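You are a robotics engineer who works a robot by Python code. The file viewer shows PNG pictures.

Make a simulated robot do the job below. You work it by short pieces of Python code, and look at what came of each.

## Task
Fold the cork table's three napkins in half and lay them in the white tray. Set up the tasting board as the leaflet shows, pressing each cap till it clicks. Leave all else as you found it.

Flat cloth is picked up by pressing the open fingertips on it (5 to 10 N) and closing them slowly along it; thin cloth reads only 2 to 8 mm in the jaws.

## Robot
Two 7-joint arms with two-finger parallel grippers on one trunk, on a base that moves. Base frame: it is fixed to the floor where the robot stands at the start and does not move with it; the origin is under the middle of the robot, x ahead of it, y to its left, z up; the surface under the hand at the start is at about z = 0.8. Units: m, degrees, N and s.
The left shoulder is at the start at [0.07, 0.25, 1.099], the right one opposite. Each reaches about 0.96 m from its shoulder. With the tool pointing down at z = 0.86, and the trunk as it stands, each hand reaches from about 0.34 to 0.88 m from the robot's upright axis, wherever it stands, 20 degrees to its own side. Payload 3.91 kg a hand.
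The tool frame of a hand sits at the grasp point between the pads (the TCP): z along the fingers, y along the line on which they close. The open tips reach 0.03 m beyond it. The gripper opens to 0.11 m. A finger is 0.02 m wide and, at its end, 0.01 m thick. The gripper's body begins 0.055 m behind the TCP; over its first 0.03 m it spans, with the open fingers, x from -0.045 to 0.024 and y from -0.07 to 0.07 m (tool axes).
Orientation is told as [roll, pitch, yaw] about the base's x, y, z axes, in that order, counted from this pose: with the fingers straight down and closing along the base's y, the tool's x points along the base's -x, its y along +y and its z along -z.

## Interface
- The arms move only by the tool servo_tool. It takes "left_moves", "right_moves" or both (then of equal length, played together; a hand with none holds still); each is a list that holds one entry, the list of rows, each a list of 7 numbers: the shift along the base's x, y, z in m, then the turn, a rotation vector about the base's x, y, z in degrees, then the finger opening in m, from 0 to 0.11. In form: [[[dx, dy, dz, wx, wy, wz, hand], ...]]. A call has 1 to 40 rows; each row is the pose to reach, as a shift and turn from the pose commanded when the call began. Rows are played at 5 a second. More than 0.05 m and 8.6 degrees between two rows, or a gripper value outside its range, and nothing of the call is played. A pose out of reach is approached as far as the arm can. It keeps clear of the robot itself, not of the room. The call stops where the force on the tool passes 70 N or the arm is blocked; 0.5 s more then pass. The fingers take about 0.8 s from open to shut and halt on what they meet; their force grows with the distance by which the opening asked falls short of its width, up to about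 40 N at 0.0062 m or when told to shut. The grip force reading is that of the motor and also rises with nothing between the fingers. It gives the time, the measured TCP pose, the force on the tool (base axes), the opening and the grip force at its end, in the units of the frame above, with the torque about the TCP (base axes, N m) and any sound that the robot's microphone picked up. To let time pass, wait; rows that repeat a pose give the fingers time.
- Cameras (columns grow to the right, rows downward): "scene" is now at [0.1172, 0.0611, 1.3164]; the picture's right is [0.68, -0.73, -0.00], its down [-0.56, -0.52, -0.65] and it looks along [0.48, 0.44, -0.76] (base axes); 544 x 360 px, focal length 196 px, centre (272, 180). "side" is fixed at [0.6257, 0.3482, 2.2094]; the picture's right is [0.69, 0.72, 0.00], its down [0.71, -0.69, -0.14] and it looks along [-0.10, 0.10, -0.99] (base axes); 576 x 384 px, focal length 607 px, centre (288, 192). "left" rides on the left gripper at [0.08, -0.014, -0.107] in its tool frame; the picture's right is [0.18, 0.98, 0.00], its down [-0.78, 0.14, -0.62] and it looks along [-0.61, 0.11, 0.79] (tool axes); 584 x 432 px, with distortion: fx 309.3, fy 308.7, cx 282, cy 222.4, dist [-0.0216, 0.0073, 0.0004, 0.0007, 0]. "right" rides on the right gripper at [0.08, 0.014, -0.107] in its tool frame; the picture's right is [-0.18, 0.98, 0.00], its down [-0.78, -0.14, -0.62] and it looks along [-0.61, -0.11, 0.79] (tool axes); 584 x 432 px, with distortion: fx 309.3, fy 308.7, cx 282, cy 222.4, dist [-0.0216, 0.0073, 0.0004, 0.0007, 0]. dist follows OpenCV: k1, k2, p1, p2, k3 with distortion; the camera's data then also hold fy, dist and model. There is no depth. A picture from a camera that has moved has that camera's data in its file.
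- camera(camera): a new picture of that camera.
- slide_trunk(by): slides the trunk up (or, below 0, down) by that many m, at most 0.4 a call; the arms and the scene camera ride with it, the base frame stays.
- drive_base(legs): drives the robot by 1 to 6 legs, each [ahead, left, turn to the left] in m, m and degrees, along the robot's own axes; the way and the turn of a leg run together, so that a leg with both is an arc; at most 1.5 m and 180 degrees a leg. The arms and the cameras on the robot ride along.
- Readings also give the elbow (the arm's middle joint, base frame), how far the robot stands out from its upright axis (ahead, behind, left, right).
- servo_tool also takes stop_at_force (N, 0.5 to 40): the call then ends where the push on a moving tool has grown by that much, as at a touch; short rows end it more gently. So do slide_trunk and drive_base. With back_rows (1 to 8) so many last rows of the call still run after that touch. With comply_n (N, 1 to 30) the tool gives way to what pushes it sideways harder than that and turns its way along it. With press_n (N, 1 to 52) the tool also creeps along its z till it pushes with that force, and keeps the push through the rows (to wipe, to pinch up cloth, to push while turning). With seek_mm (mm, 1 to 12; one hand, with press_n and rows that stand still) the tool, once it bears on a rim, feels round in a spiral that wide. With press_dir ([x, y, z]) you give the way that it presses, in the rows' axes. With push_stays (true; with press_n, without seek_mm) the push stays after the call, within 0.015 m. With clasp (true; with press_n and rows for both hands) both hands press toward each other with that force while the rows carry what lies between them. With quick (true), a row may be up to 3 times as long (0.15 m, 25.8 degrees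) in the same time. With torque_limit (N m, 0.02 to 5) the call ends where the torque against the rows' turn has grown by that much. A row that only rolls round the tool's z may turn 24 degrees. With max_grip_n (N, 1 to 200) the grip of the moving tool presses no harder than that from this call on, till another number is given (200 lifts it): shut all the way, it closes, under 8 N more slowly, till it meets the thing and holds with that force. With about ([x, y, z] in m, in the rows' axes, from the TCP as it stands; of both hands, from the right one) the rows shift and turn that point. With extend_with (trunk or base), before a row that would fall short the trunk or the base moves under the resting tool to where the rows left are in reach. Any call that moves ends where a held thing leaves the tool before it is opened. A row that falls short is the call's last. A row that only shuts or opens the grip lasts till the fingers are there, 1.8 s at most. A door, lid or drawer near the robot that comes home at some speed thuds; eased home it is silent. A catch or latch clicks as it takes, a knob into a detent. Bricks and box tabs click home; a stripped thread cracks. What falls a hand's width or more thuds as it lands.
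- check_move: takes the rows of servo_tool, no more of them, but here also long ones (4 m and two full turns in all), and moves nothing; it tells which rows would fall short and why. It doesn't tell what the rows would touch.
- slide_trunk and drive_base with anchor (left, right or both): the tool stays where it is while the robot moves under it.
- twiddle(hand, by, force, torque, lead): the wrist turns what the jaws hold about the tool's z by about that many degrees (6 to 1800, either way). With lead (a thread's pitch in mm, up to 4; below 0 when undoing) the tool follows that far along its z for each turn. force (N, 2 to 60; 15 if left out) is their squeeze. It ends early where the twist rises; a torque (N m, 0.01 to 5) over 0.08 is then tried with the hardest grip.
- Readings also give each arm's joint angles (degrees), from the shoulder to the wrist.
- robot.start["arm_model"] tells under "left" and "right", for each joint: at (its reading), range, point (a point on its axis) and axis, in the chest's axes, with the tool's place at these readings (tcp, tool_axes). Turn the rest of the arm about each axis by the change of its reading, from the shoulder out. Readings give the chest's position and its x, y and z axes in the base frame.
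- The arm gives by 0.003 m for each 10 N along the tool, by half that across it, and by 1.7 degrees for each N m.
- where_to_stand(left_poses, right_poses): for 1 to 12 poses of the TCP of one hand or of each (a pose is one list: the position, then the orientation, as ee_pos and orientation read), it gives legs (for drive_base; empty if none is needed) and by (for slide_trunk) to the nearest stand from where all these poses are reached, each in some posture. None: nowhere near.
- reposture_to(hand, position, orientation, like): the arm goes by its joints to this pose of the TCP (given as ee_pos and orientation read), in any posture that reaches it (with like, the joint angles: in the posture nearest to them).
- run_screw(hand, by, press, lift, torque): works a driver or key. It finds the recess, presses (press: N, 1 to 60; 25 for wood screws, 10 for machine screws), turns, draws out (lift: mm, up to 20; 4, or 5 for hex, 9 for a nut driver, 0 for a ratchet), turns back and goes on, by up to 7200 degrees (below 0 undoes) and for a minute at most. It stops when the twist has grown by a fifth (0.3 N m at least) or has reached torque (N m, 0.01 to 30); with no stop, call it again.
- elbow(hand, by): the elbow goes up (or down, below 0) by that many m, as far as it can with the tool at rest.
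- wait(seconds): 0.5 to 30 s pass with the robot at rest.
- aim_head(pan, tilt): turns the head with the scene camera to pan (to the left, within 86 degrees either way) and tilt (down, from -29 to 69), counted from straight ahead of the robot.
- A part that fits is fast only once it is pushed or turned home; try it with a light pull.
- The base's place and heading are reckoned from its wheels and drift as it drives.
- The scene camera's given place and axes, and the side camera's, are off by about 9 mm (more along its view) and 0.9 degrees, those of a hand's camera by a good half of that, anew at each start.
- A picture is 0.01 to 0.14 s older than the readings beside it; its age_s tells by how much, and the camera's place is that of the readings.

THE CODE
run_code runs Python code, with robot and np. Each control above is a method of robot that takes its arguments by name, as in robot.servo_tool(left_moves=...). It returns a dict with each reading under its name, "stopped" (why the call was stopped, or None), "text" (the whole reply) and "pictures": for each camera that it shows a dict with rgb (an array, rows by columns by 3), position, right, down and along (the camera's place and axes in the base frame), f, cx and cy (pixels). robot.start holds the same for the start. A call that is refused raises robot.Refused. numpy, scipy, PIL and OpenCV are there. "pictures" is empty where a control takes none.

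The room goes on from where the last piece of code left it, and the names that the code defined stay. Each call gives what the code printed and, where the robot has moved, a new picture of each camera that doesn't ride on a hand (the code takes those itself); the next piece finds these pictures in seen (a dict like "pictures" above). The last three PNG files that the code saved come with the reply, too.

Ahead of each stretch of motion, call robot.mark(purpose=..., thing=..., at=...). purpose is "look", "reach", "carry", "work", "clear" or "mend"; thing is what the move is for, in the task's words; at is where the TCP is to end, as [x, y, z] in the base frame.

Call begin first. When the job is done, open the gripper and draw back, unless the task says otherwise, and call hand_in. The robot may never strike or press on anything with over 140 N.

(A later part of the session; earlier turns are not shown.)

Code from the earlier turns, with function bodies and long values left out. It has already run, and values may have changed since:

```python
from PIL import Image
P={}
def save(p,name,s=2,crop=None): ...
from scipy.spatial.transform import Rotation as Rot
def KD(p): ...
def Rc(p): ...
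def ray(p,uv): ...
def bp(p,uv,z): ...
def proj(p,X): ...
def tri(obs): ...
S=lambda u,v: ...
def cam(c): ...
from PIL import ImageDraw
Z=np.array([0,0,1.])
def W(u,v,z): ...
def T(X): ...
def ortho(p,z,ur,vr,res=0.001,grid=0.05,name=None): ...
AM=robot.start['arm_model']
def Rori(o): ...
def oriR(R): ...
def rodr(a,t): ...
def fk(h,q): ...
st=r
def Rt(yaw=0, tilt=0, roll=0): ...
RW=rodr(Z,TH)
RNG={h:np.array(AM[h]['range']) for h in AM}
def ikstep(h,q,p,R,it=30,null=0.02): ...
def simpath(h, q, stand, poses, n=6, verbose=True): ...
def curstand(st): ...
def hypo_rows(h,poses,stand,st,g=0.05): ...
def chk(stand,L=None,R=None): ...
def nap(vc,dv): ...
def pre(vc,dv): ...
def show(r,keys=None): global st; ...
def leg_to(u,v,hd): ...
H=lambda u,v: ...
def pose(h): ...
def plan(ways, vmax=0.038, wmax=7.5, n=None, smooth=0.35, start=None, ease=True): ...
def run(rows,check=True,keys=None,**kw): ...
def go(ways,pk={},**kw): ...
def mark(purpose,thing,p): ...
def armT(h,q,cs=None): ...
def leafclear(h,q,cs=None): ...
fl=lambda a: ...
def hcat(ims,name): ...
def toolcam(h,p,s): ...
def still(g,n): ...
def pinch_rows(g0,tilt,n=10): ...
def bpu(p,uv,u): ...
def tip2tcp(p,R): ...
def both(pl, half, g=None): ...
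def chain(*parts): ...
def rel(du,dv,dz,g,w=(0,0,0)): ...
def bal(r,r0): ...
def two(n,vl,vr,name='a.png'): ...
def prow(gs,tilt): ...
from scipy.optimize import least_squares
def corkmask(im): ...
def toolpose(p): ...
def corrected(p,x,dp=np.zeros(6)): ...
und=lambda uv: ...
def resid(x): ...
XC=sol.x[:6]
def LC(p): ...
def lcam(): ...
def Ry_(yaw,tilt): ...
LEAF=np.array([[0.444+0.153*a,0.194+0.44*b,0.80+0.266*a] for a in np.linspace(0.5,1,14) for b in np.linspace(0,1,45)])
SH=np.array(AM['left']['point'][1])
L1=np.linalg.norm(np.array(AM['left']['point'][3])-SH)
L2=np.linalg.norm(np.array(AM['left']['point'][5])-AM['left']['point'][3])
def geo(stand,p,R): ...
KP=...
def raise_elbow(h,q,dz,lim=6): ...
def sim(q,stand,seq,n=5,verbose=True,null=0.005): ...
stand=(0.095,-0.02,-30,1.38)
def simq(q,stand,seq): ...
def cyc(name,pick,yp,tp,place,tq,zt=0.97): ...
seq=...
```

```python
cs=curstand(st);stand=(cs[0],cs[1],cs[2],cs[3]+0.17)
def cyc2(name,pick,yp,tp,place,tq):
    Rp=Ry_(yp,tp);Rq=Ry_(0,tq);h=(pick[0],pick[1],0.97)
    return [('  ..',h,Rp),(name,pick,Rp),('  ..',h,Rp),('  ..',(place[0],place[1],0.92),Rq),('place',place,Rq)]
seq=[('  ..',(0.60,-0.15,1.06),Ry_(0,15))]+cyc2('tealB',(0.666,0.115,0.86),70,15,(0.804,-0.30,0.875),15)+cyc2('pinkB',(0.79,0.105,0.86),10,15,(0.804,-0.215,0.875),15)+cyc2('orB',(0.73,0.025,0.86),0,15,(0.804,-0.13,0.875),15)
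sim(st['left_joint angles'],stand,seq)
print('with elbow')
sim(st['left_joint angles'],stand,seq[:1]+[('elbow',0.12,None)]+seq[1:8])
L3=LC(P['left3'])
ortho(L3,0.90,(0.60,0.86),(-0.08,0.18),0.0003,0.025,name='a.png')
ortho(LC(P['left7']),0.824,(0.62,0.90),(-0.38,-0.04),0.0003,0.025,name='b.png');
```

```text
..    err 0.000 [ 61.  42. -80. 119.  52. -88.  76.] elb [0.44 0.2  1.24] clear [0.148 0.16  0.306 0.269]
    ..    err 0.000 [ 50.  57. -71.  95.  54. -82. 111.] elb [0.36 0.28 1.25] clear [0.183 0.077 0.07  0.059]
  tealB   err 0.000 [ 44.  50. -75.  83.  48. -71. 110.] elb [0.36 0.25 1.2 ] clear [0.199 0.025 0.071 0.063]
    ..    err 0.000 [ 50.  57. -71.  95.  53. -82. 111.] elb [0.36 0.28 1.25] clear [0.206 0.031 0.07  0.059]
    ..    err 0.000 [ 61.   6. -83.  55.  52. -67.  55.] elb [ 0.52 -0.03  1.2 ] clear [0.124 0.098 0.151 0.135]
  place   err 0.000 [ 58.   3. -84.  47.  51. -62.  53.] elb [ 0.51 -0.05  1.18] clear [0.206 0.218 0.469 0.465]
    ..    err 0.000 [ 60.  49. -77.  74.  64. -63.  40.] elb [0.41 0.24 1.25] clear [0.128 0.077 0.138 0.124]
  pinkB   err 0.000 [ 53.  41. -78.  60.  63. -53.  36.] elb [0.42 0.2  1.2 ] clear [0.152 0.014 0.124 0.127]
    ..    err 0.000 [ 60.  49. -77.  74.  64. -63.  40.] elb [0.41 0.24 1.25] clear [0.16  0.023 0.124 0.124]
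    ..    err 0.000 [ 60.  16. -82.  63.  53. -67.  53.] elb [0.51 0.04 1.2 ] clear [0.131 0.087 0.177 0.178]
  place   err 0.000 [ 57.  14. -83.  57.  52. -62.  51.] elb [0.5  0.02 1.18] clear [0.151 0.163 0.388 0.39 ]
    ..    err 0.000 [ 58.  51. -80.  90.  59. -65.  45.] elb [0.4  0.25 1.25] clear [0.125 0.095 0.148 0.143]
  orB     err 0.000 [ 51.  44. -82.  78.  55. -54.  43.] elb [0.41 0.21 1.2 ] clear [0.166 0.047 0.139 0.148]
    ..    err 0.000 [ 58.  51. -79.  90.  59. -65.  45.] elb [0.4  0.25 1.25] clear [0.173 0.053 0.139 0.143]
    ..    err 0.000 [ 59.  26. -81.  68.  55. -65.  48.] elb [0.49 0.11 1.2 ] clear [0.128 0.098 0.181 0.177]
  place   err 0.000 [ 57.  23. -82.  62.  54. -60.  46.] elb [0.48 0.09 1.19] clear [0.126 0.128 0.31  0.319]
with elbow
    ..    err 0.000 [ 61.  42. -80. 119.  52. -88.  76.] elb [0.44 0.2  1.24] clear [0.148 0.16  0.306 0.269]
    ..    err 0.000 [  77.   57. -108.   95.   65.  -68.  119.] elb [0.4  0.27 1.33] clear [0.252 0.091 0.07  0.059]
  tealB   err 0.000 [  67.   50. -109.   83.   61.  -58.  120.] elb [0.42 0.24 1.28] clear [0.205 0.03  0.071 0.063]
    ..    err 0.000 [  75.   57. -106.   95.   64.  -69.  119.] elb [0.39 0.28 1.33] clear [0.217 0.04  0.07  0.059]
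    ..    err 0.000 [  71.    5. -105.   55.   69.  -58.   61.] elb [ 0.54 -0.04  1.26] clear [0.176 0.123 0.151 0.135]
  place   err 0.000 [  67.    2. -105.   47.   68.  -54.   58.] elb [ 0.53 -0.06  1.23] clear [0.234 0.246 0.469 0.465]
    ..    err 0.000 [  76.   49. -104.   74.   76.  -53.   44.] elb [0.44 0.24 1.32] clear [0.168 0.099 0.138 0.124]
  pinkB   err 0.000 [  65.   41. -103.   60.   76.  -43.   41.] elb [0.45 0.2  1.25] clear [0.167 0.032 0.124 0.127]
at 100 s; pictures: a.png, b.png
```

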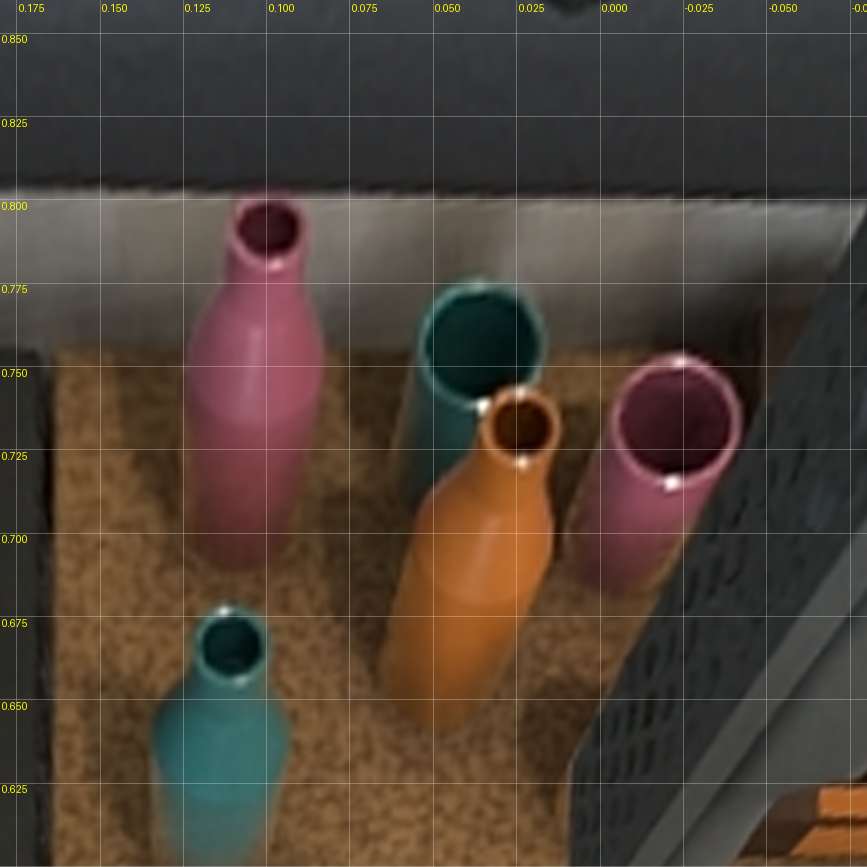

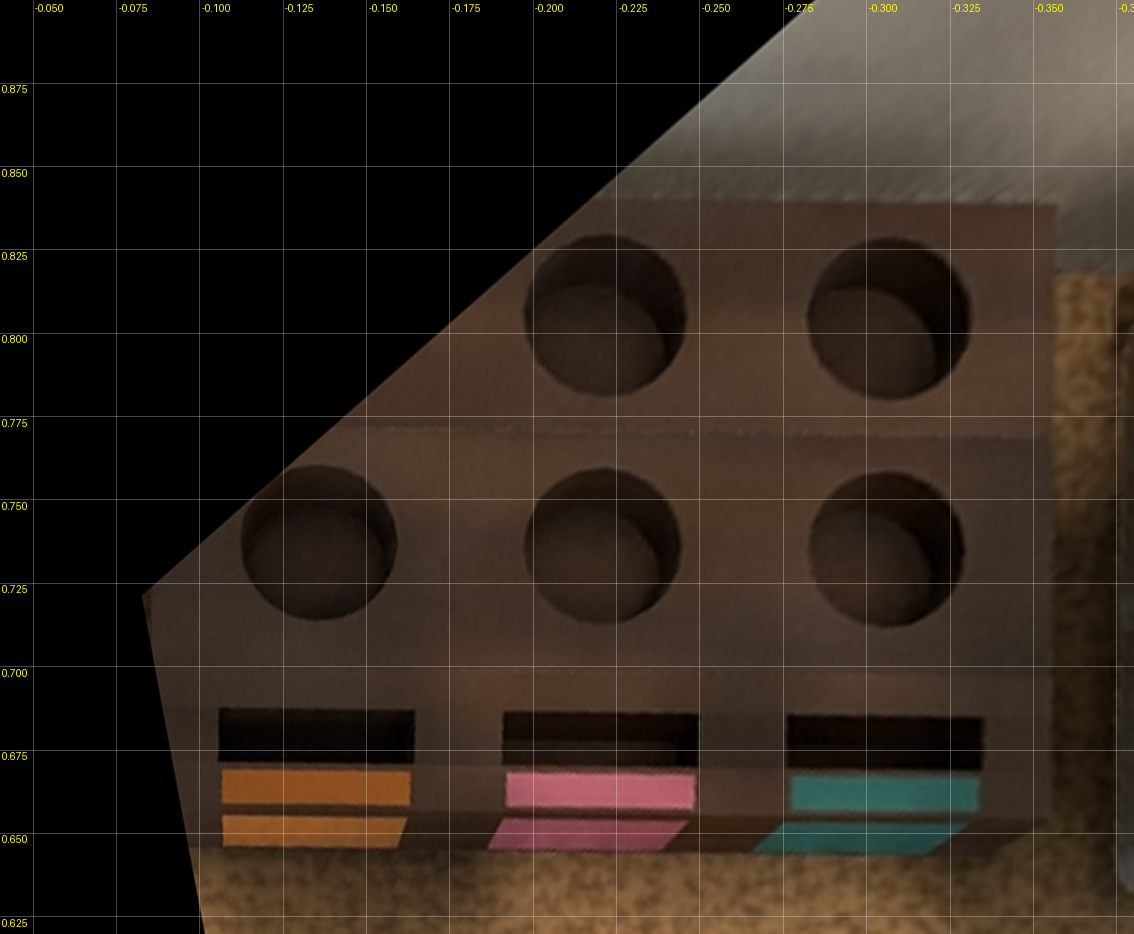

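```python
mark('reach','teal bottle',(0.666,0.11,0.86))
show(robot.slide_trunk(by=0.17),['left'])
show(robot.elbow(hand='left',by=0.10),['left'])
seq=[('  ..',(0.62,-0.15,1.05),Ry_(0,20))]+cyc2('tealB',(0.666,0.11,0.86),70,20,(0.804,-0.305,0.875),20)+cyc2('orB',(0.733,0.024,0.86),0,20,(0.806,-0.135,0.875),20)+cyc2('pinkB',(0.791,0.099,0.86),35,20,(0.805,-0.22,0.875),20)
sim(st['left_joint angles'],curstand(st),seq);
```

```text
stopped: None  t 102.4
  left T [ 0.6235 -0.4781  1.1229] ori [24.1, 0.2, -66.1] F [1.6, 0.0, 1.2] M [-0.03, 0.24, 0.03] w 0.0408 gf 0.1 q [ 82.  -5. -95.  90.  58. -89.   7.] elb [ 0.56 -0.11  1.33]
stopped: None  t 103.6
  left T [ 0.6235 -0.4781  1.124 ] ori [24.3, 0.0, -66.0] F [1.7, 0.0, 1.0] M [-0.03, 0.27, 0.03] w 0.0408 gf 0.0 q [  97.   -8. -110.   90.   72.  -74.   15.] elb [ 0.56 -0.13  1.43]
    ..    err 0.000 [  85.   40. -110.  118.   54.  -69.   89.] elb [0.48 0.19 1.35] clear [0.239 0.228 0.303 0.271]
    ..    err 0.000 [  75.   56. -106.   96.   58.  -73.  123.] elb [0.4  0.27 1.32] clear [0.24  0.097 0.08  0.068]
  tealB   err 0.000 [  65.   49. -107.   84.   54.  -63.  125.] elb [0.42 0.24 1.27] clear [0.197 0.042 0.082 0.072]
    ..    err 0.000 [  73.   56. -104.   96.   58.  -73.  122.] elb [0.4  0.27 1.32] clear [0.208 0.049 0.08  0.068]
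    ..    err 0.000 [  71.    6. -105.   58.   62.  -56.   67.] elb [ 0.54 -0.03  1.25] clear [0.171 0.126 0.161 0.144]
  place   err 0.000 [  66.    3. -105.   51.   60.  -53.   65.] elb [ 0.53 -0.05  1.22] clear [0.228 0.24  0.469 0.468]
    ..    err 0.000 [  77.   51. -108.   92.   61.  -50.   57.] elb [0.43 0.25 1.32] clear [0.166 0.112 0.145 0.142]
  orB     err 0.000 [  66.   44. -109.   80.   56.  -41.   59.] elb [0.44 0.21 1.26] clear [0.181 0.057 0.134 0.147]
    ..    err 0.000 [  75.   51. -106.   92.   60.  -51.   57.] elb [0.43 0.25 1.32] clear [0.192 0.065 0.134 0.142]
    ..    err 0.000 [  71.   26. -103.   71.   60.  -52.   60.] elb [0.51 0.11 1.26] clear [0.162 0.12  0.178 0.177]
  place   err 0.000 [  67.   23. -103.   65.   59.  -49.   59.] elb [0.51 0.09 1.24] clear [0.149 0.147 0.309 0.321]
    ..    err 0.000 [ 72.  47. -99.  76.  62. -60.  78.] elb [0.44 0.23 1.3 ] clear [0.15  0.101 0.15  0.139]
  pinkB   err 0.000 [  63.   39. -100.   62.   59.  -50.   77.] elb [0.45 0.19 1.24] clear [0.156 0.042 0.143 0.144]
    ..    err 0.000 [ 72.  47. -98.  76.  61. -61.  77.] elb [0.44 0.23 1.3 ] clear [0.167 0.051 0.143 0.139]
    ..    err 0.000 [  69.   17. -100.   66.   58.  -57.   64.] elb [0.53 0.05 1.25] clear [0.16  0.114 0.189 0.177]
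  place   err 0.000 [  65.   14. -100.   60.   56.  -53.   62.] elb [0.52 0.03 1.22] clear [0.169 0.181 0.388 0.393]
at 104 s; pictures: scene, side
```

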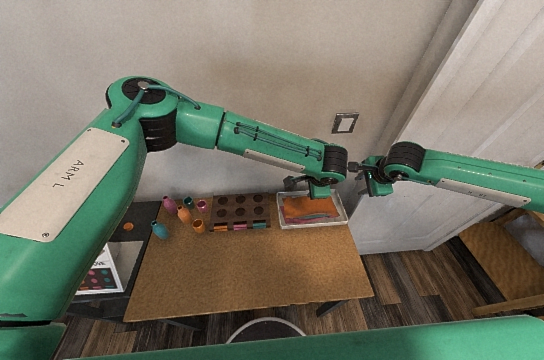

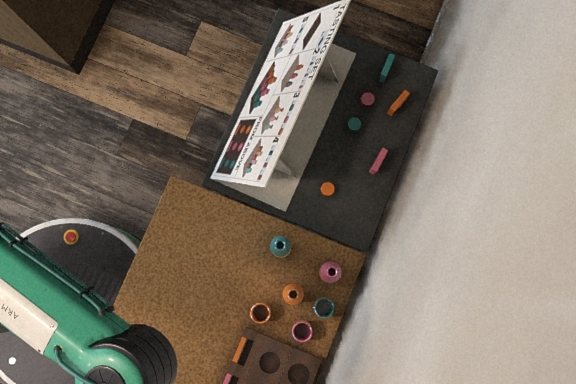

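```python
def goL(ws,pk={},**kw):
    r=go({'left':ws},pk,**kw);print('  leaflet clearance',leafclear('left',st['left_joint angles']));return r
Rb=Ry_(75,20);g=np.array([0.666,0.11,0.868])
goL([((0.63,-0.17,1.05),Ry_(0,20),0.066),(g-0.085*Rb[:,2],Rb,0.066)],pk=dict(vmax=0.04,wmax=7.8))
p=P['l30']=lcam();save(p,'b.png')
ortho(p,0.90,(0.60,0.84),(-0.02,0.18),0.00025,0.025,name='a.png');
```

```text
stopped: None  t 109.1
  * left joints allow a turn about the tool's z of : [310.0, -40.0]
  left T [0.6576 0.0824 0.9474] ori [0.2, -19.9, 99.1] F [0.0, 0.2, 0.2] M [-0.05, -0.01, 0.0] w 0.0648 gf 0.1 q [  73.   53. -106.   97.   58.  -75.  132.] elb [0.42 0.26 1.31]
  leaflet clearance [0.235 0.1   0.101 0.09 ]
at 109 s; pictures: scene, side, b.png, a.png
```

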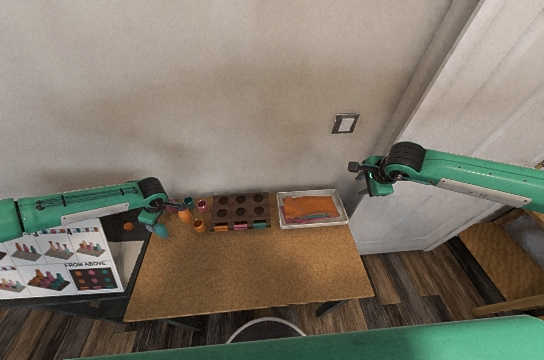

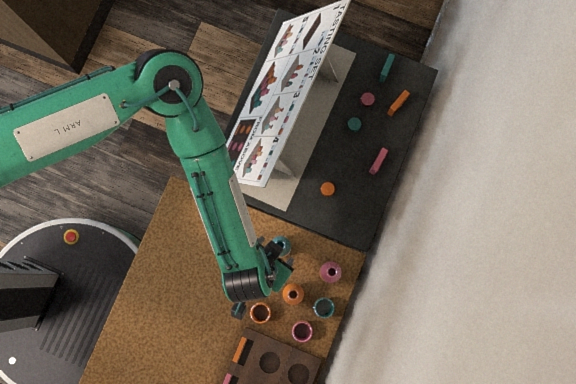

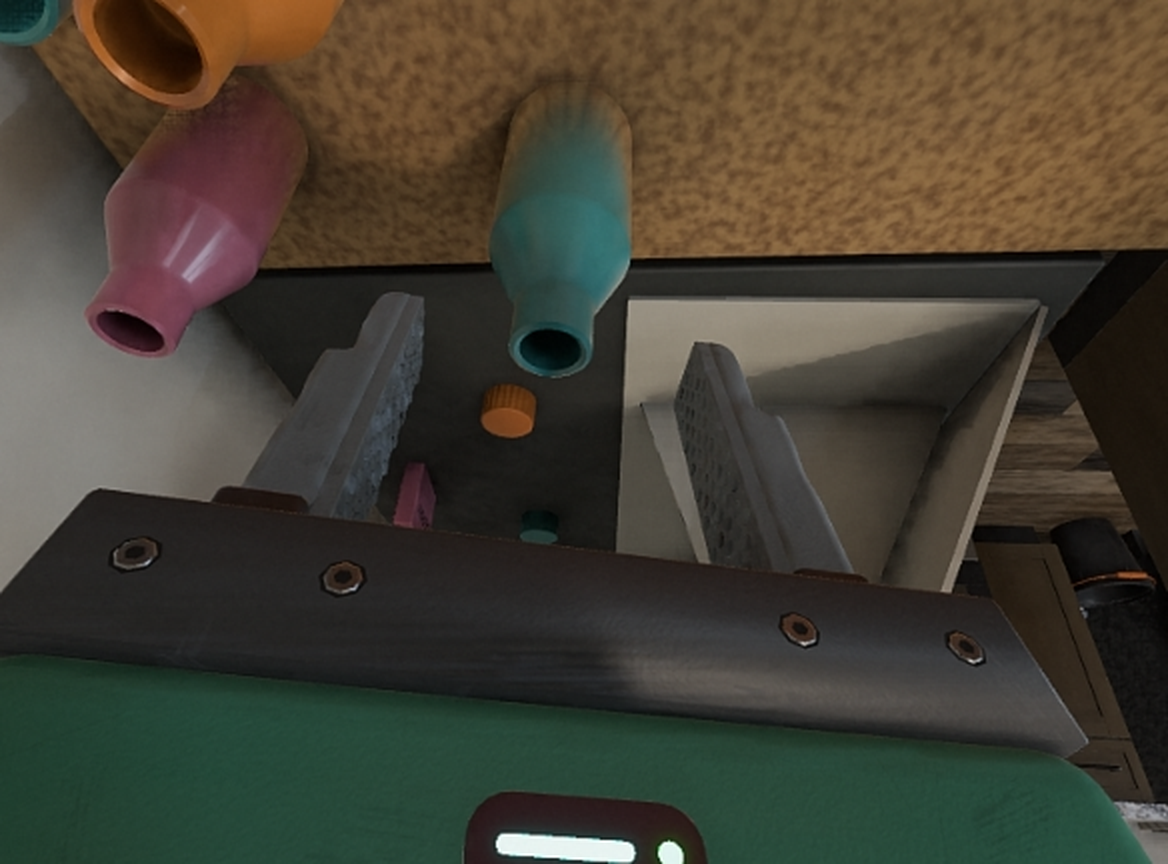

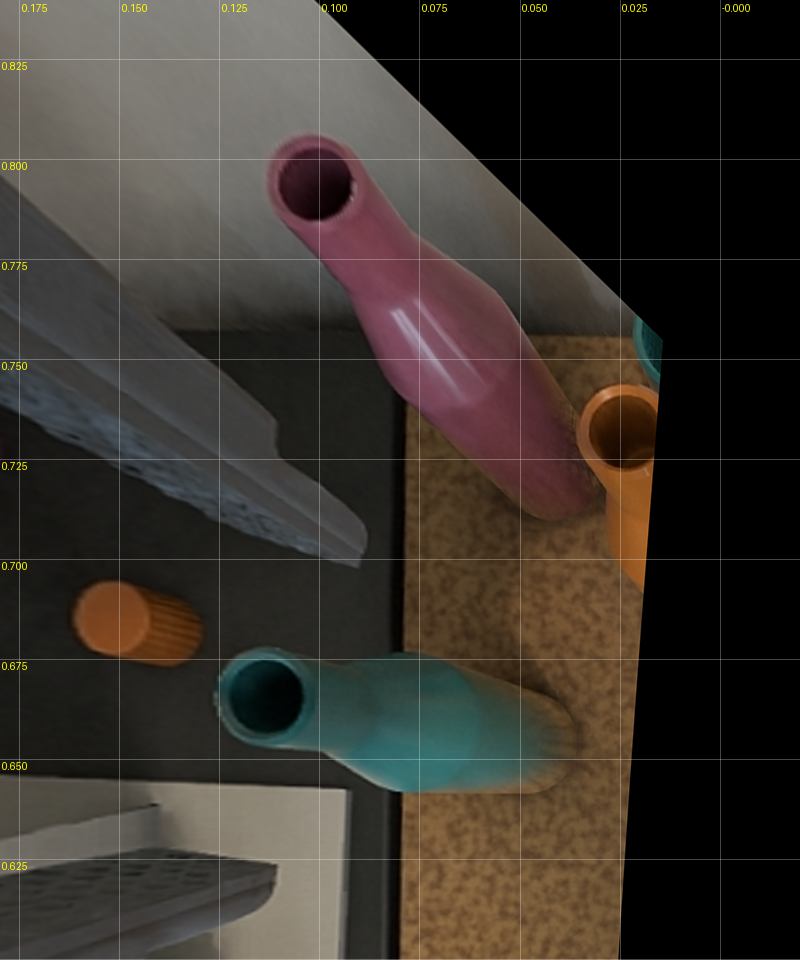

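```python
def circ(c,r,n=72,ax=None):
    t=np.linspace(0,2*np.pi,n);c=np.array(c,float)
    e1=np.array([1,0,0.]);e2=np.array([0,1,0.])
    if ax is not None:
        e2=np.cross(ax,e1);e2/=np.linalg.norm(e2);e1=np.cross(e2,ax)
    return (c+r*np.outer(np.cos(t),e1)+r*np.outer(np.sin(t),e2))@RW.T
def overlay(p,curves,name,s=5,crop=None,gain=1.0,pad=15):
    uv=[proj(p,c) for c in curves];al=np.vstack(uv)
    if crop is None: crop=(int(max(0,al[:,0].min()-pad)),int(max(0,al[:,1].min()-pad)),int(min(584,al[:,0].max()+pad)),int(min(432,al[:,1].max()+pad)))
    a=(255*(np.asarray(p['rgb'])/255.)**(1/gain)).astype(np.uint8)
    im=Image.fromarray(a).crop(crop);im=im.resize((im.width*s,im.height*s),Image.BICUBIC);d=ImageDraw.Draw(im)
    cols=[(255,255,0),(0,255,255),(255,255,255),(0,255,0)]
    for i,c in enumerate(uv):
        for x,y in (c-crop[:2]+0.5)*s: d.ellipse([x-1,y-1,x+1,y+1],fill=cols[i%4])
    if name: im.save(name)
    return im
def bottle(u,v,z0): return [circ((u,v,z0),0.0225),circ((u,v,z0+0.06),0.0225),circ((u,v,z0+0.085),0.0115),circ((u,v,z0+0.101),0.0122)]
hcat([overlay(p,bottle(0.6655,0.111,0.80),None,6,gain=1.3),overlay(p,bottle(0.792,0.099,0.80),None,6,gain=1.3)],'a.png')
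```

```text
at 109 s; pictures: a.png
```

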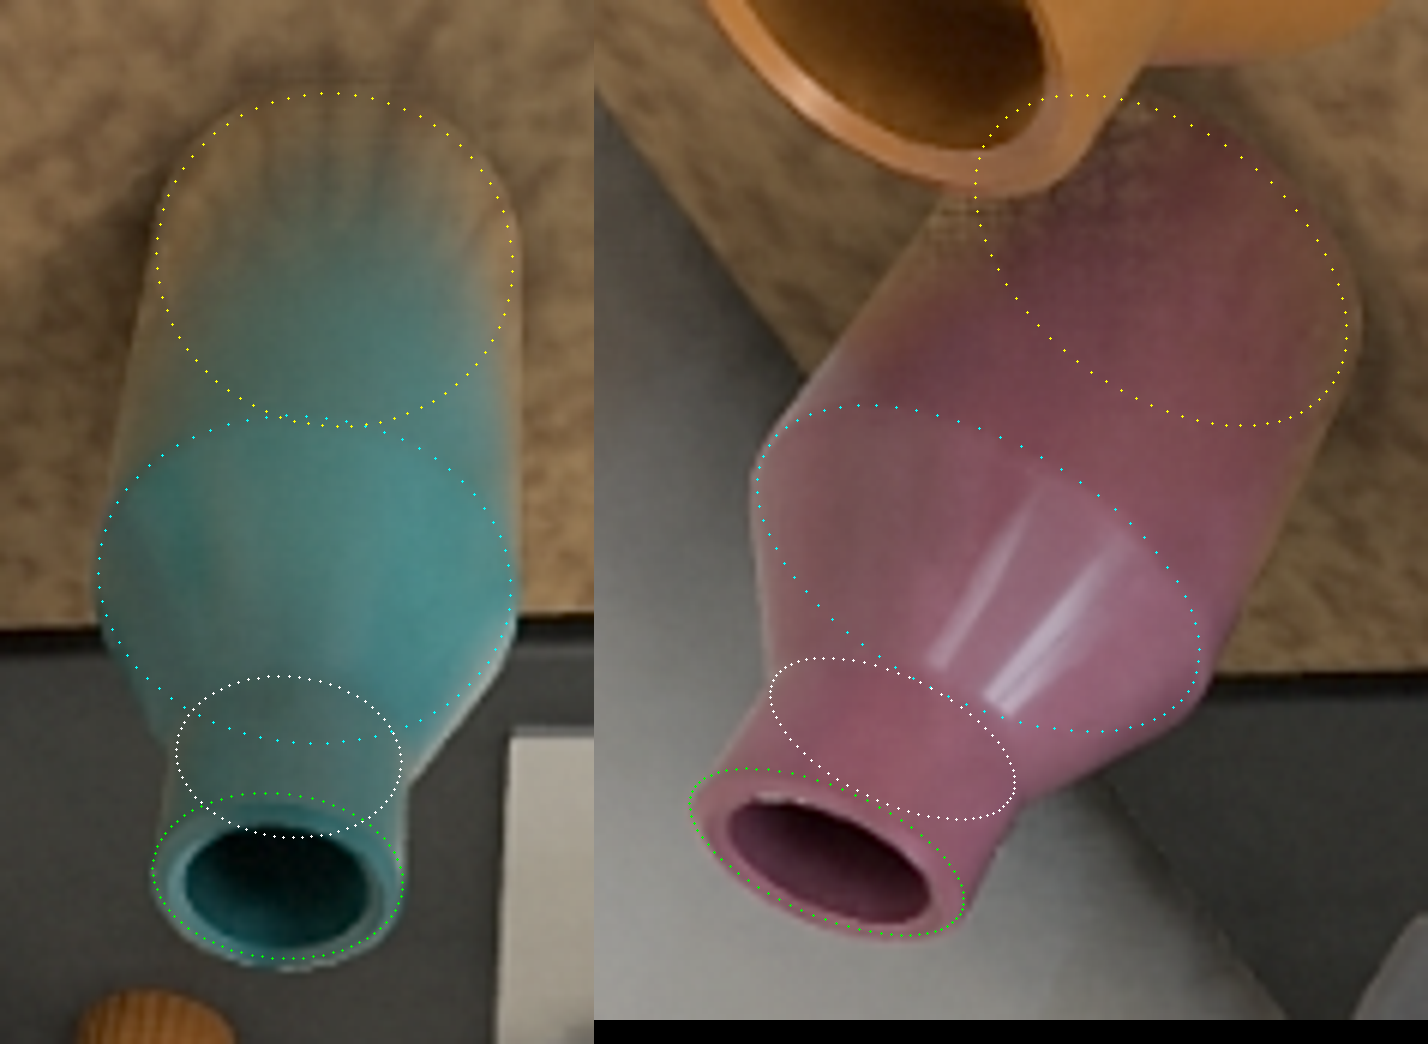

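```python
def gpose(u,v,z,R,back): return np.array([u,v,z])-back*R[:,2]
g=gpose(0.6652,0.111,0.849,Rb,0.018)
goL([(g,Rb,0.062)],pk=dict(vmax=0.025))
r=run({'left':still(0.0,1)},check=False,max_grip_n=30)
p=P['l31']=lcam();save(p,'b.png')
def grab(base): 
    global HELD
    p0,Ra=pose('left');HELD=(Ra.T@(np.array(base)-p0),Ra.T@Z);print('held at',HELD)
grab((0.6652,0.111,0.80))
overlay(p,bottle(0.6652,0.111,0.80),'a.png',5,gain=1.3);
```

```text
stopped: None  t 110.5
  * left joints allow a turn about the tool's z of : [310.0, -50.0]
  left T [0.6632 0.1044 0.8659] ori [-0.1, -20.0, 99.3] F [0.1, 0.3, 0.4] M [-0.08, 0.01, 0.02] w 0.0617 gf 0.1 q [  66.   49. -108.   86.   55.  -65.  131.] elb [0.42 0.24 1.27]
  leaflet clearance [0.203 0.05  0.103 0.096]
stopped: None  t 111.7
  * left_mean force : [0.12, 0.11, 0.38]
  * right_mean force : [0.07, 0.02, 0.55]
  * left joints allow a turn about the tool's z of : [310.0, -50.0]
  left T [0.6633 0.1046 0.8662] ori [0.0, -20.0, 98.8] F [0.3, 0.1, 0.3] M [-0.02, 0.0, 0.0] w 0.0455 gf 28.2 q [  66.   49. -108.   86.   55.  -65.  130.] elb [0.42 0.24 1.27]
held at (array([ 0.0163, -0.0002,  0.0645]), array([-0.342 ,  0.    , -0.9397]))
at 112 s; pictures: scene, side, b.png, a.png
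```

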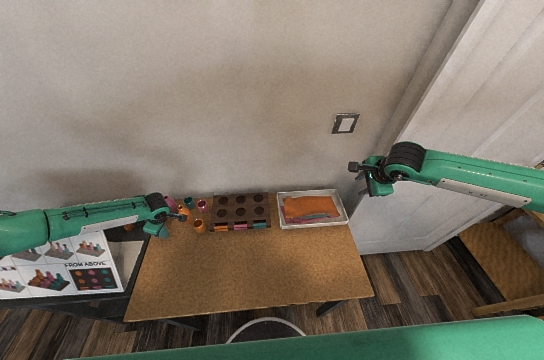

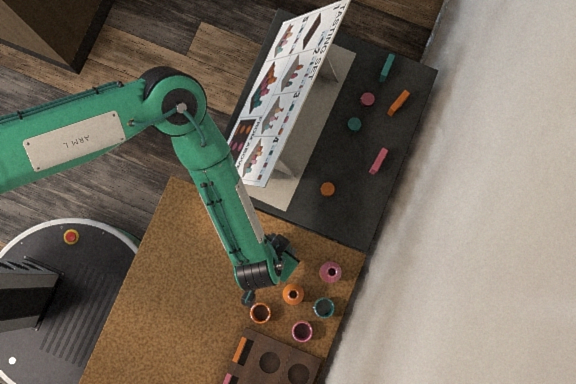

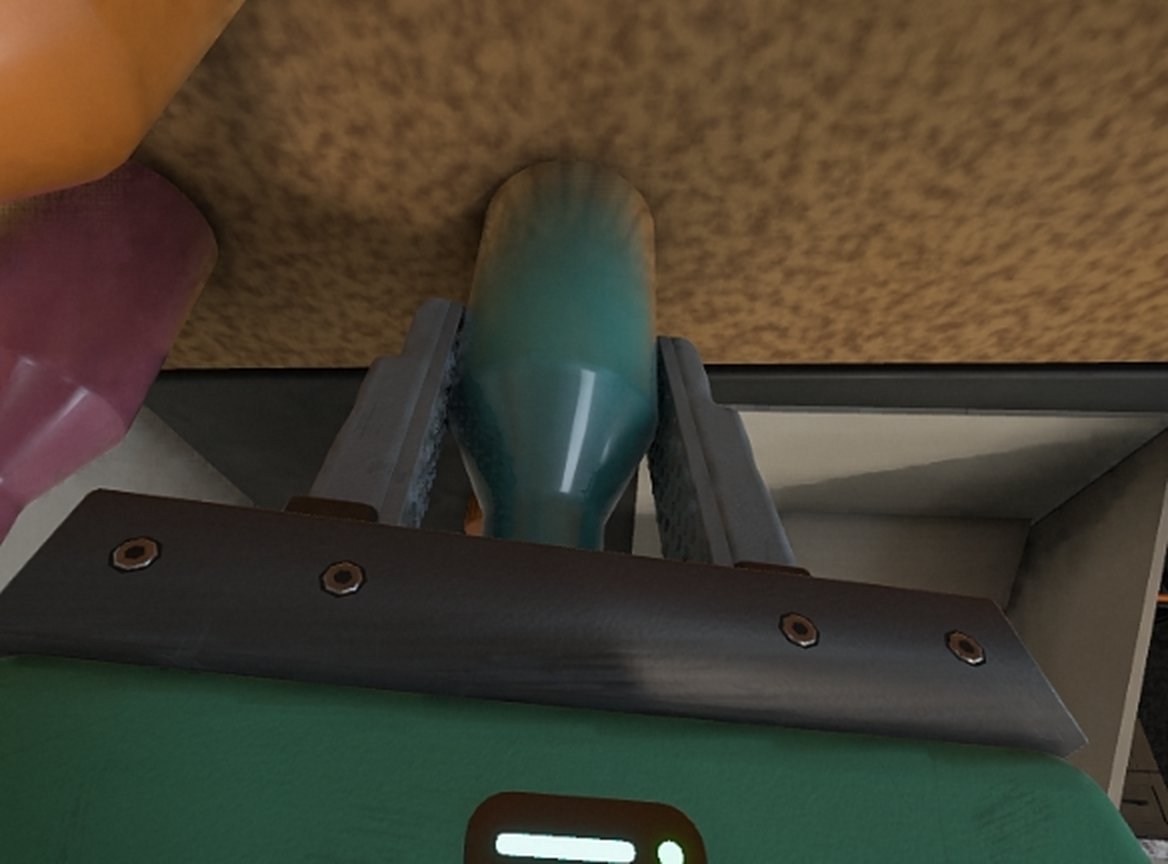

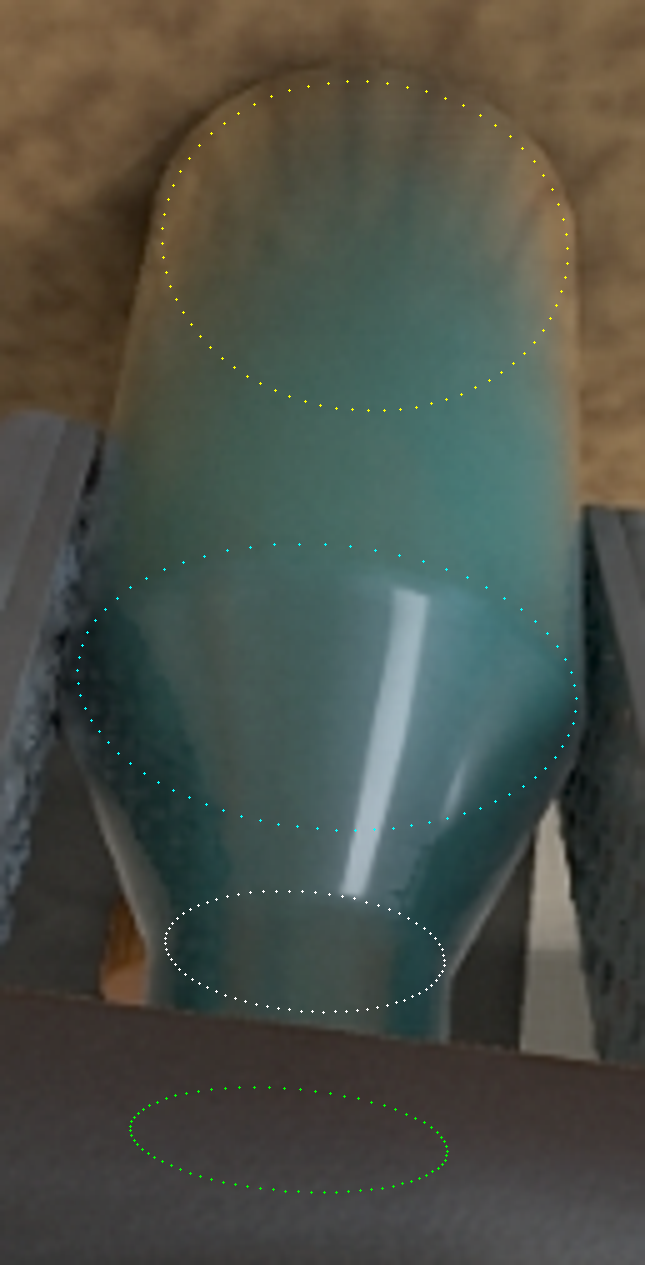

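```python
def hp(base,R): return np.array(base,float)-R@HELD[0]
def heldbase():
    p0,Ra=pose('left');return p0+Ra@HELD[0],Ra@HELD[1]
Rq=Ry_(0,20)
mark('carry','teal bottle',hp((0.8045,-0.306,0.811),Rq))
goL([(hp((0.662,0.105,0.865),Rb),Rb),(hp((0.655,-0.04,0.888),Ry_(50,20)),Ry_(50,20)),(hp((0.775,-0.275,0.865),Ry_(5,20)),Ry_(5,20)),(hp((0.8045,-0.306,0.834),Rq),Rq)],pk=dict(vmax=0.034))
p=P['l32']=lcam();save(p,'b.png')
b,ax=heldbase();print(b,ax)
overlay(p,[circ(b,0.0235),circ((0.8045,-0.306,0.824),0.0245),circ((0.7355,-0.305,0.824),0.0235),circ((0.8055,-0.221,0.824),0.0245),circ((0.7362,-0.220,0.824),0.0235)],'a.png',5,gain=1.8);
```

```text
stopped: None  t 116.0
  * left joints allow a turn about the tool's z of : [250.0, -140.0]
  left T [ 0.7986 -0.3063  0.8998] ori [0.0, -19.8, 24.4] F [1.2, -0.1, 0.0] M [-0.01, 0.2, 0.03] w 0.0455 gf 27.8 q [  70.    6. -108.   60.   60.  -55.   71.] elb [ 0.54 -0.03  1.25]
  leaflet clearance [0.225 0.237 0.464 0.463]
[ 0.805  -0.3064  0.8336] [0.0035 0.     1.    ]
at 116 s; pictures: scene, side, b.png, a.png
```

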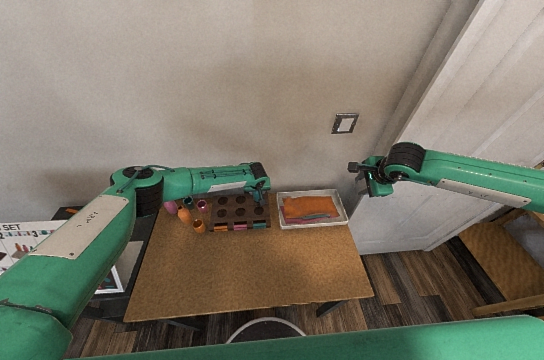

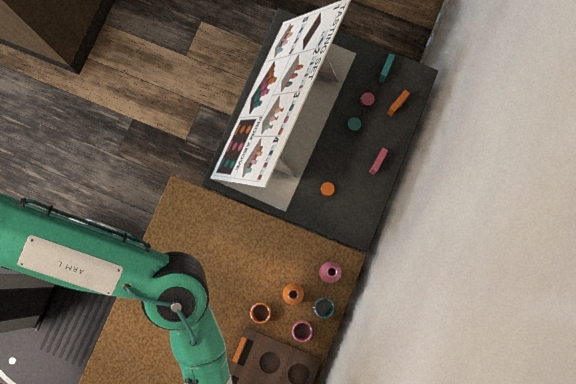

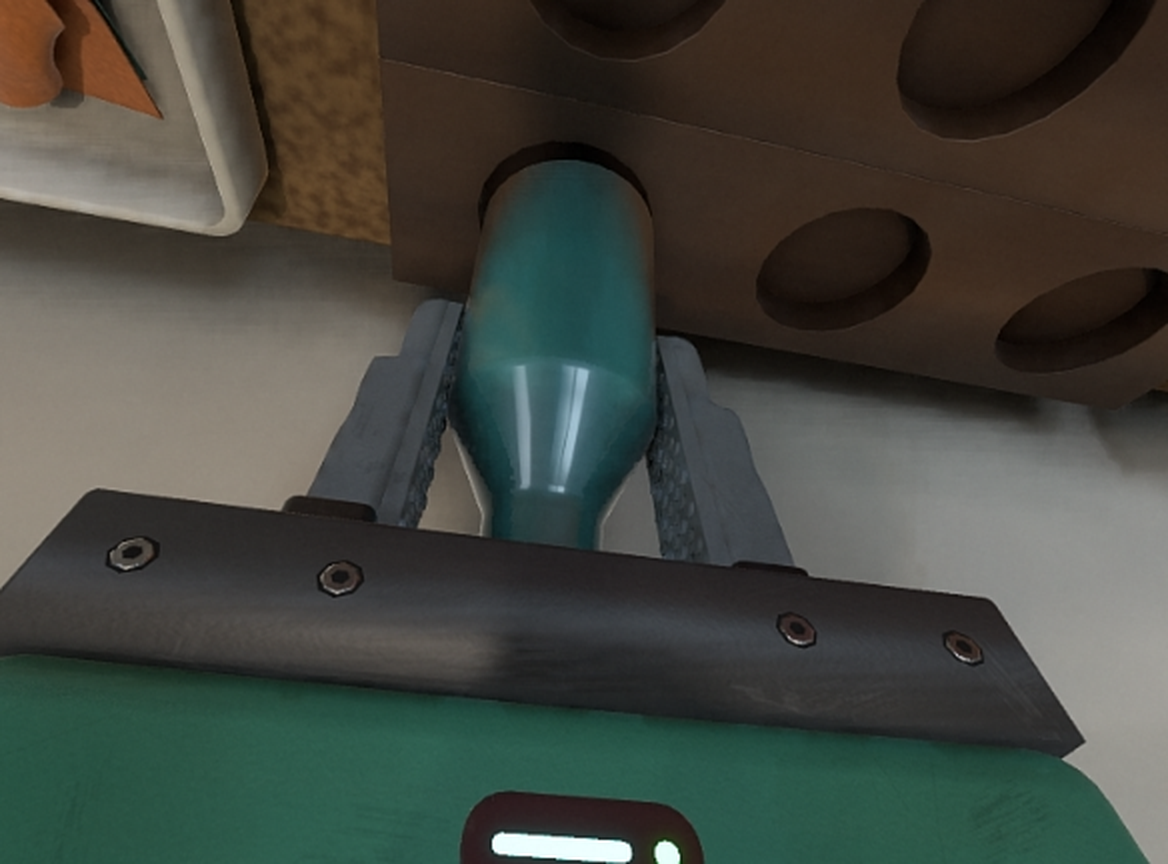

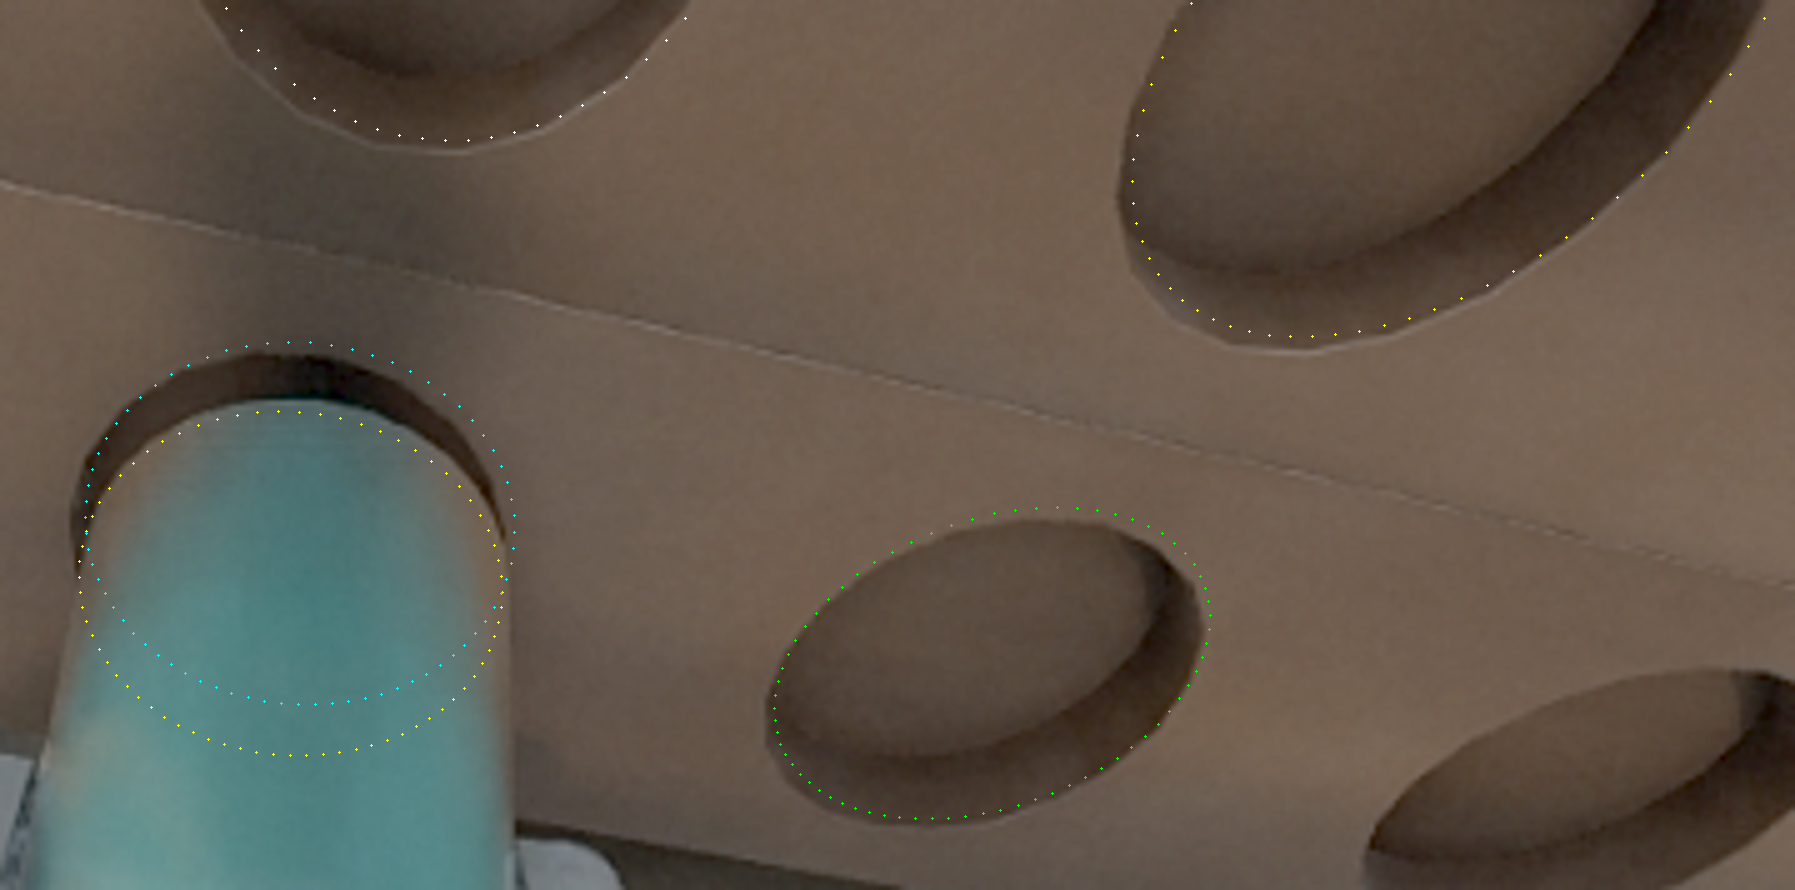

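```python
from scipy.ndimage import map_coordinates,gaussian_filter
def edges(p,pts,tan,rng=4,minc=2.0,sig=0.7):
    a=gaussian_filter(np.asarray(p['rgb']).astype(float),(sig,sig,0));a=np.sqrt(a+4)*16
    uv=proj(p,pts);t=proj(p,pts+tan*1e-4)-uv;t/=np.linalg.norm(t,axis=1)[:,None];n=np.c_[t[:,1],-t[:,0]]
    s=np.arange(-rng,rng+0.01,0.25);out=[];ok=[]
    for q,nn,tt in zip(uv,n,t):
        pr=0
        for k in(-1,0,1):
            xy=q+np.outer(s,nn)+k*tt;pr=pr+np.stack([map_coordinates(a[...,c],[xy[:,1],xy[:,0]],order=1,mode='nearest') for c in range(3)],1)/3
        g=np.linalg.norm(pr[4:]-pr[:-4],axis=1);i=g.argmax()
        w=np.clip(g[max(0,i-4):i+5]-0.6*g[i],0,None);si=(s[2:-2][max(0,i-4):i+5]*w).sum()/(w.sum()+1e-9)
        out.append(q+nn*si);ok.append(g[i]>minc and 0<i<len(g)-1 and 3<q[0]<580 and 3<q[1]<428)
    return np.array(out),n,np.array(ok)
def arc(c,r,a0=0,a1=360,n=40):
    t=np.radians(np.linspace(a0,a1,n));P_=np.array(c)+r*np.c_[np.cos(t),np.sin(t),0*t];return P_@RW.T,np.c_[-np.sin(t),np.cos(t),0*t]@RW.T
def fit(p,model,x0,prior=None,rng=(5,2.5),draw=None,gain=1.6,s=5,**kw):
    x=np.array(x0,float)
    for rg in rng:
        pts,tan=model(x);e,n,ok=edges(p,pts,tan,rg,**kw)
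        def f(x):
            r_=((proj(p,model(x)[0])-e)*n).sum(1)[ok]/0.4
            return np.r_[r_,(x-x0)/np.array(prior if prior is not None else [1]*len(x))]
        so=least_squares(f,x,loss='cauchy',x_scale=1e-3);x=so.x
    rr=so.fun[:ok.sum()]*0.4
    print('  fit',x,'n',ok.sum(),'/',len(ok),'mad px %.2f'%np.median(abs(rr)))
    if draw is not None: fit.im=overlay(p,[model(x)[0]],draw or None,s,gain=gain)
    return x
def cat(*ms): return np.vstack([m[0] for m in ms]),np.vstack([m[1] for m in ms])
def boardpt(x,du,dv): # x: u,v of middle back hole, yaw, z
    c,s_=np.cos(x[2]),np.sin(x[2]);return (x[0]+c*du-s_*dv,x[1]+s_*du+c*dv,x[3])
def bm(x): return cat(arc(boardpt(x,0,-0.085),x[4],110,250),arc(boardpt(x,0,0),x[4]),arc(boardpt(x,0,0.085),x[4]),arc(boardpt(x,-0.07,-0.085),x[5],-60,60,20),arc(boardpt(x,-0.07,0),x[5],-100,100))
xb=fit(p,bm,[0.8065,-0.222,0.01,0.824,0.0245,0.0235],[.01,.01,.05,.005,.002,.002],draw='a.png',s=3)
print('teal hole',boardpt(xb,0,-0.085))
def side_lines(p,c,r,z0,z1,n=12):
    o=T(p['position']);d=np.array(c[:2])-o[:2];L=np.linalg.norm(d);a=np.arctan2(-d[1],-d[0]);b_=np.arccos(r/L);ps=[]
    for sg in(-1,1):
        ps+=[(c[0]+r*np.cos(a+sg*b_),c[1]+r*np.sin(a+sg*b_),z) for z in np.linspace(z0,z1,n)]
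    return np.array(ps)@RW.T,np.tile(Z,(2*n,1))
def footm(p,z,h=0.03):
    return lambda x:cat(arc((x[0],x[1],z),x[2],105,255),side_lines(p,x[:2],x[2],z+0.004,z+h))
xf=fit(p,footm(p,b[2]),[b[0],b[1],0.0235],[.01,.01,.002],draw='b.png')
```

```text
fit [ 0.8057 -0.2225 -0.013   0.8261  0.0243  0.0241] n 161 / 180 mad px 0.21
teal hole (np.float64(0.8045617209505824), np.float64(-0.3074530055157474), np.float64(0.8260954162612597))
  fit [ 0.8032 -0.3061  0.0232] n 64 / 64 mad px 0.12
at 116 s; pictures: a.png, b.png
```

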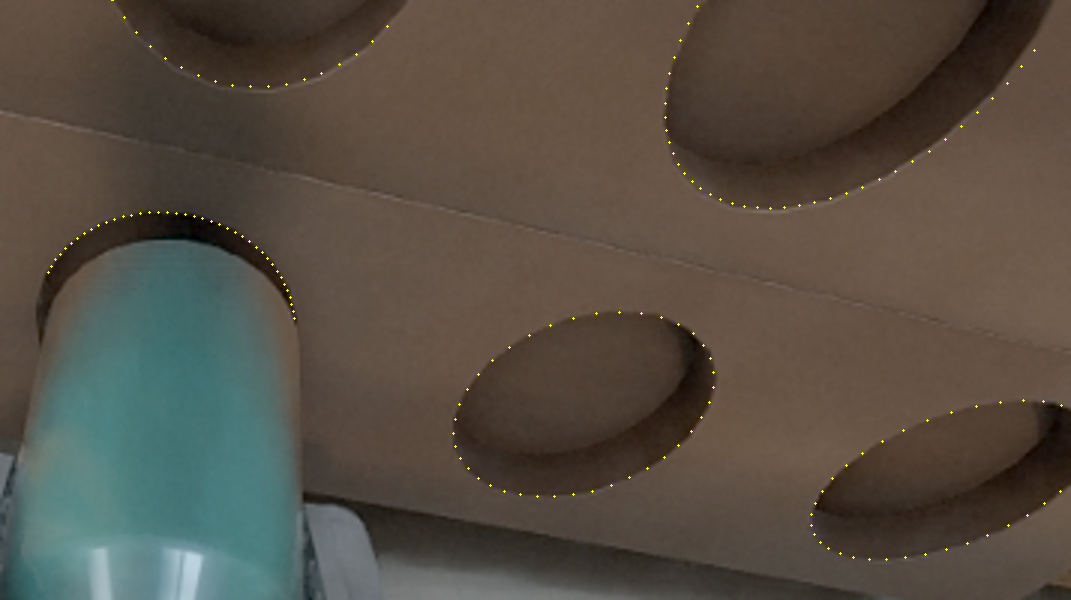

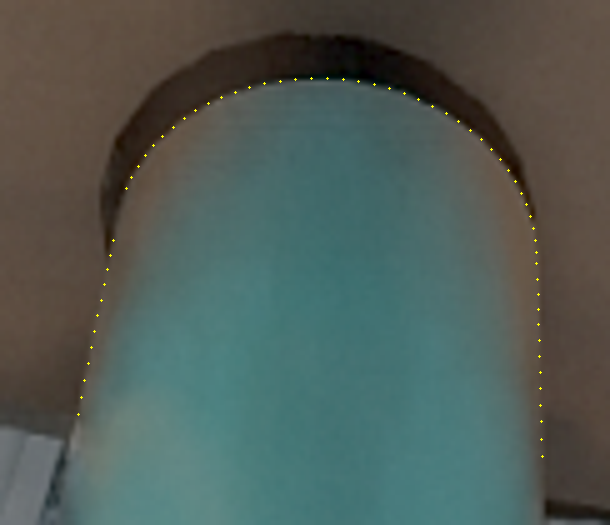

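```python
def lower(du,dv,dz,F=5,g=0.0,first=0.003):
    zs=[-first]+list(np.linspace(-first,-dz,int(np.ceil((dz-first)/0.005))+1)[1:])
    rows=[rel(du,dv,z,g) for z in zs]
    r=run({'left':rows},check=False,stop_at_force=F);print('  held base',heldbase()[0]);return r
lower(0.0013,-0.0014,0.024)
p=P['l33']=lcam();save(p,'b.png')
```

```text
stopped: stopped in row 6 (left hand): the force on the tool changed by as much as was asked; the commanded pose now lies on the row's line, as far along as the tool got  t 118.0
  * left joints allow a turn about the tool's z of : [240.0, -110.0]
  * stopped in row 6 (left hand) : the force on the tool changed by as much as was asked; the commanded pose now lies on the row's line, as far along as the tool got
  left T [ 0.8006 -0.3073  0.8795] ori [0.0, -19.9, 24.4] F [0.9, 0.0, 1.5] M [-0.03, 0.2, 0.03] w 0.0455 gf 27.8 q [  69.    4. -109.   56.   61.  -53.   70.] elb [ 0.54 -0.04  1.24]
  held base [ 0.8072 -0.3074  0.8133]
at 118 s; pictures: scene, side, b.png
```

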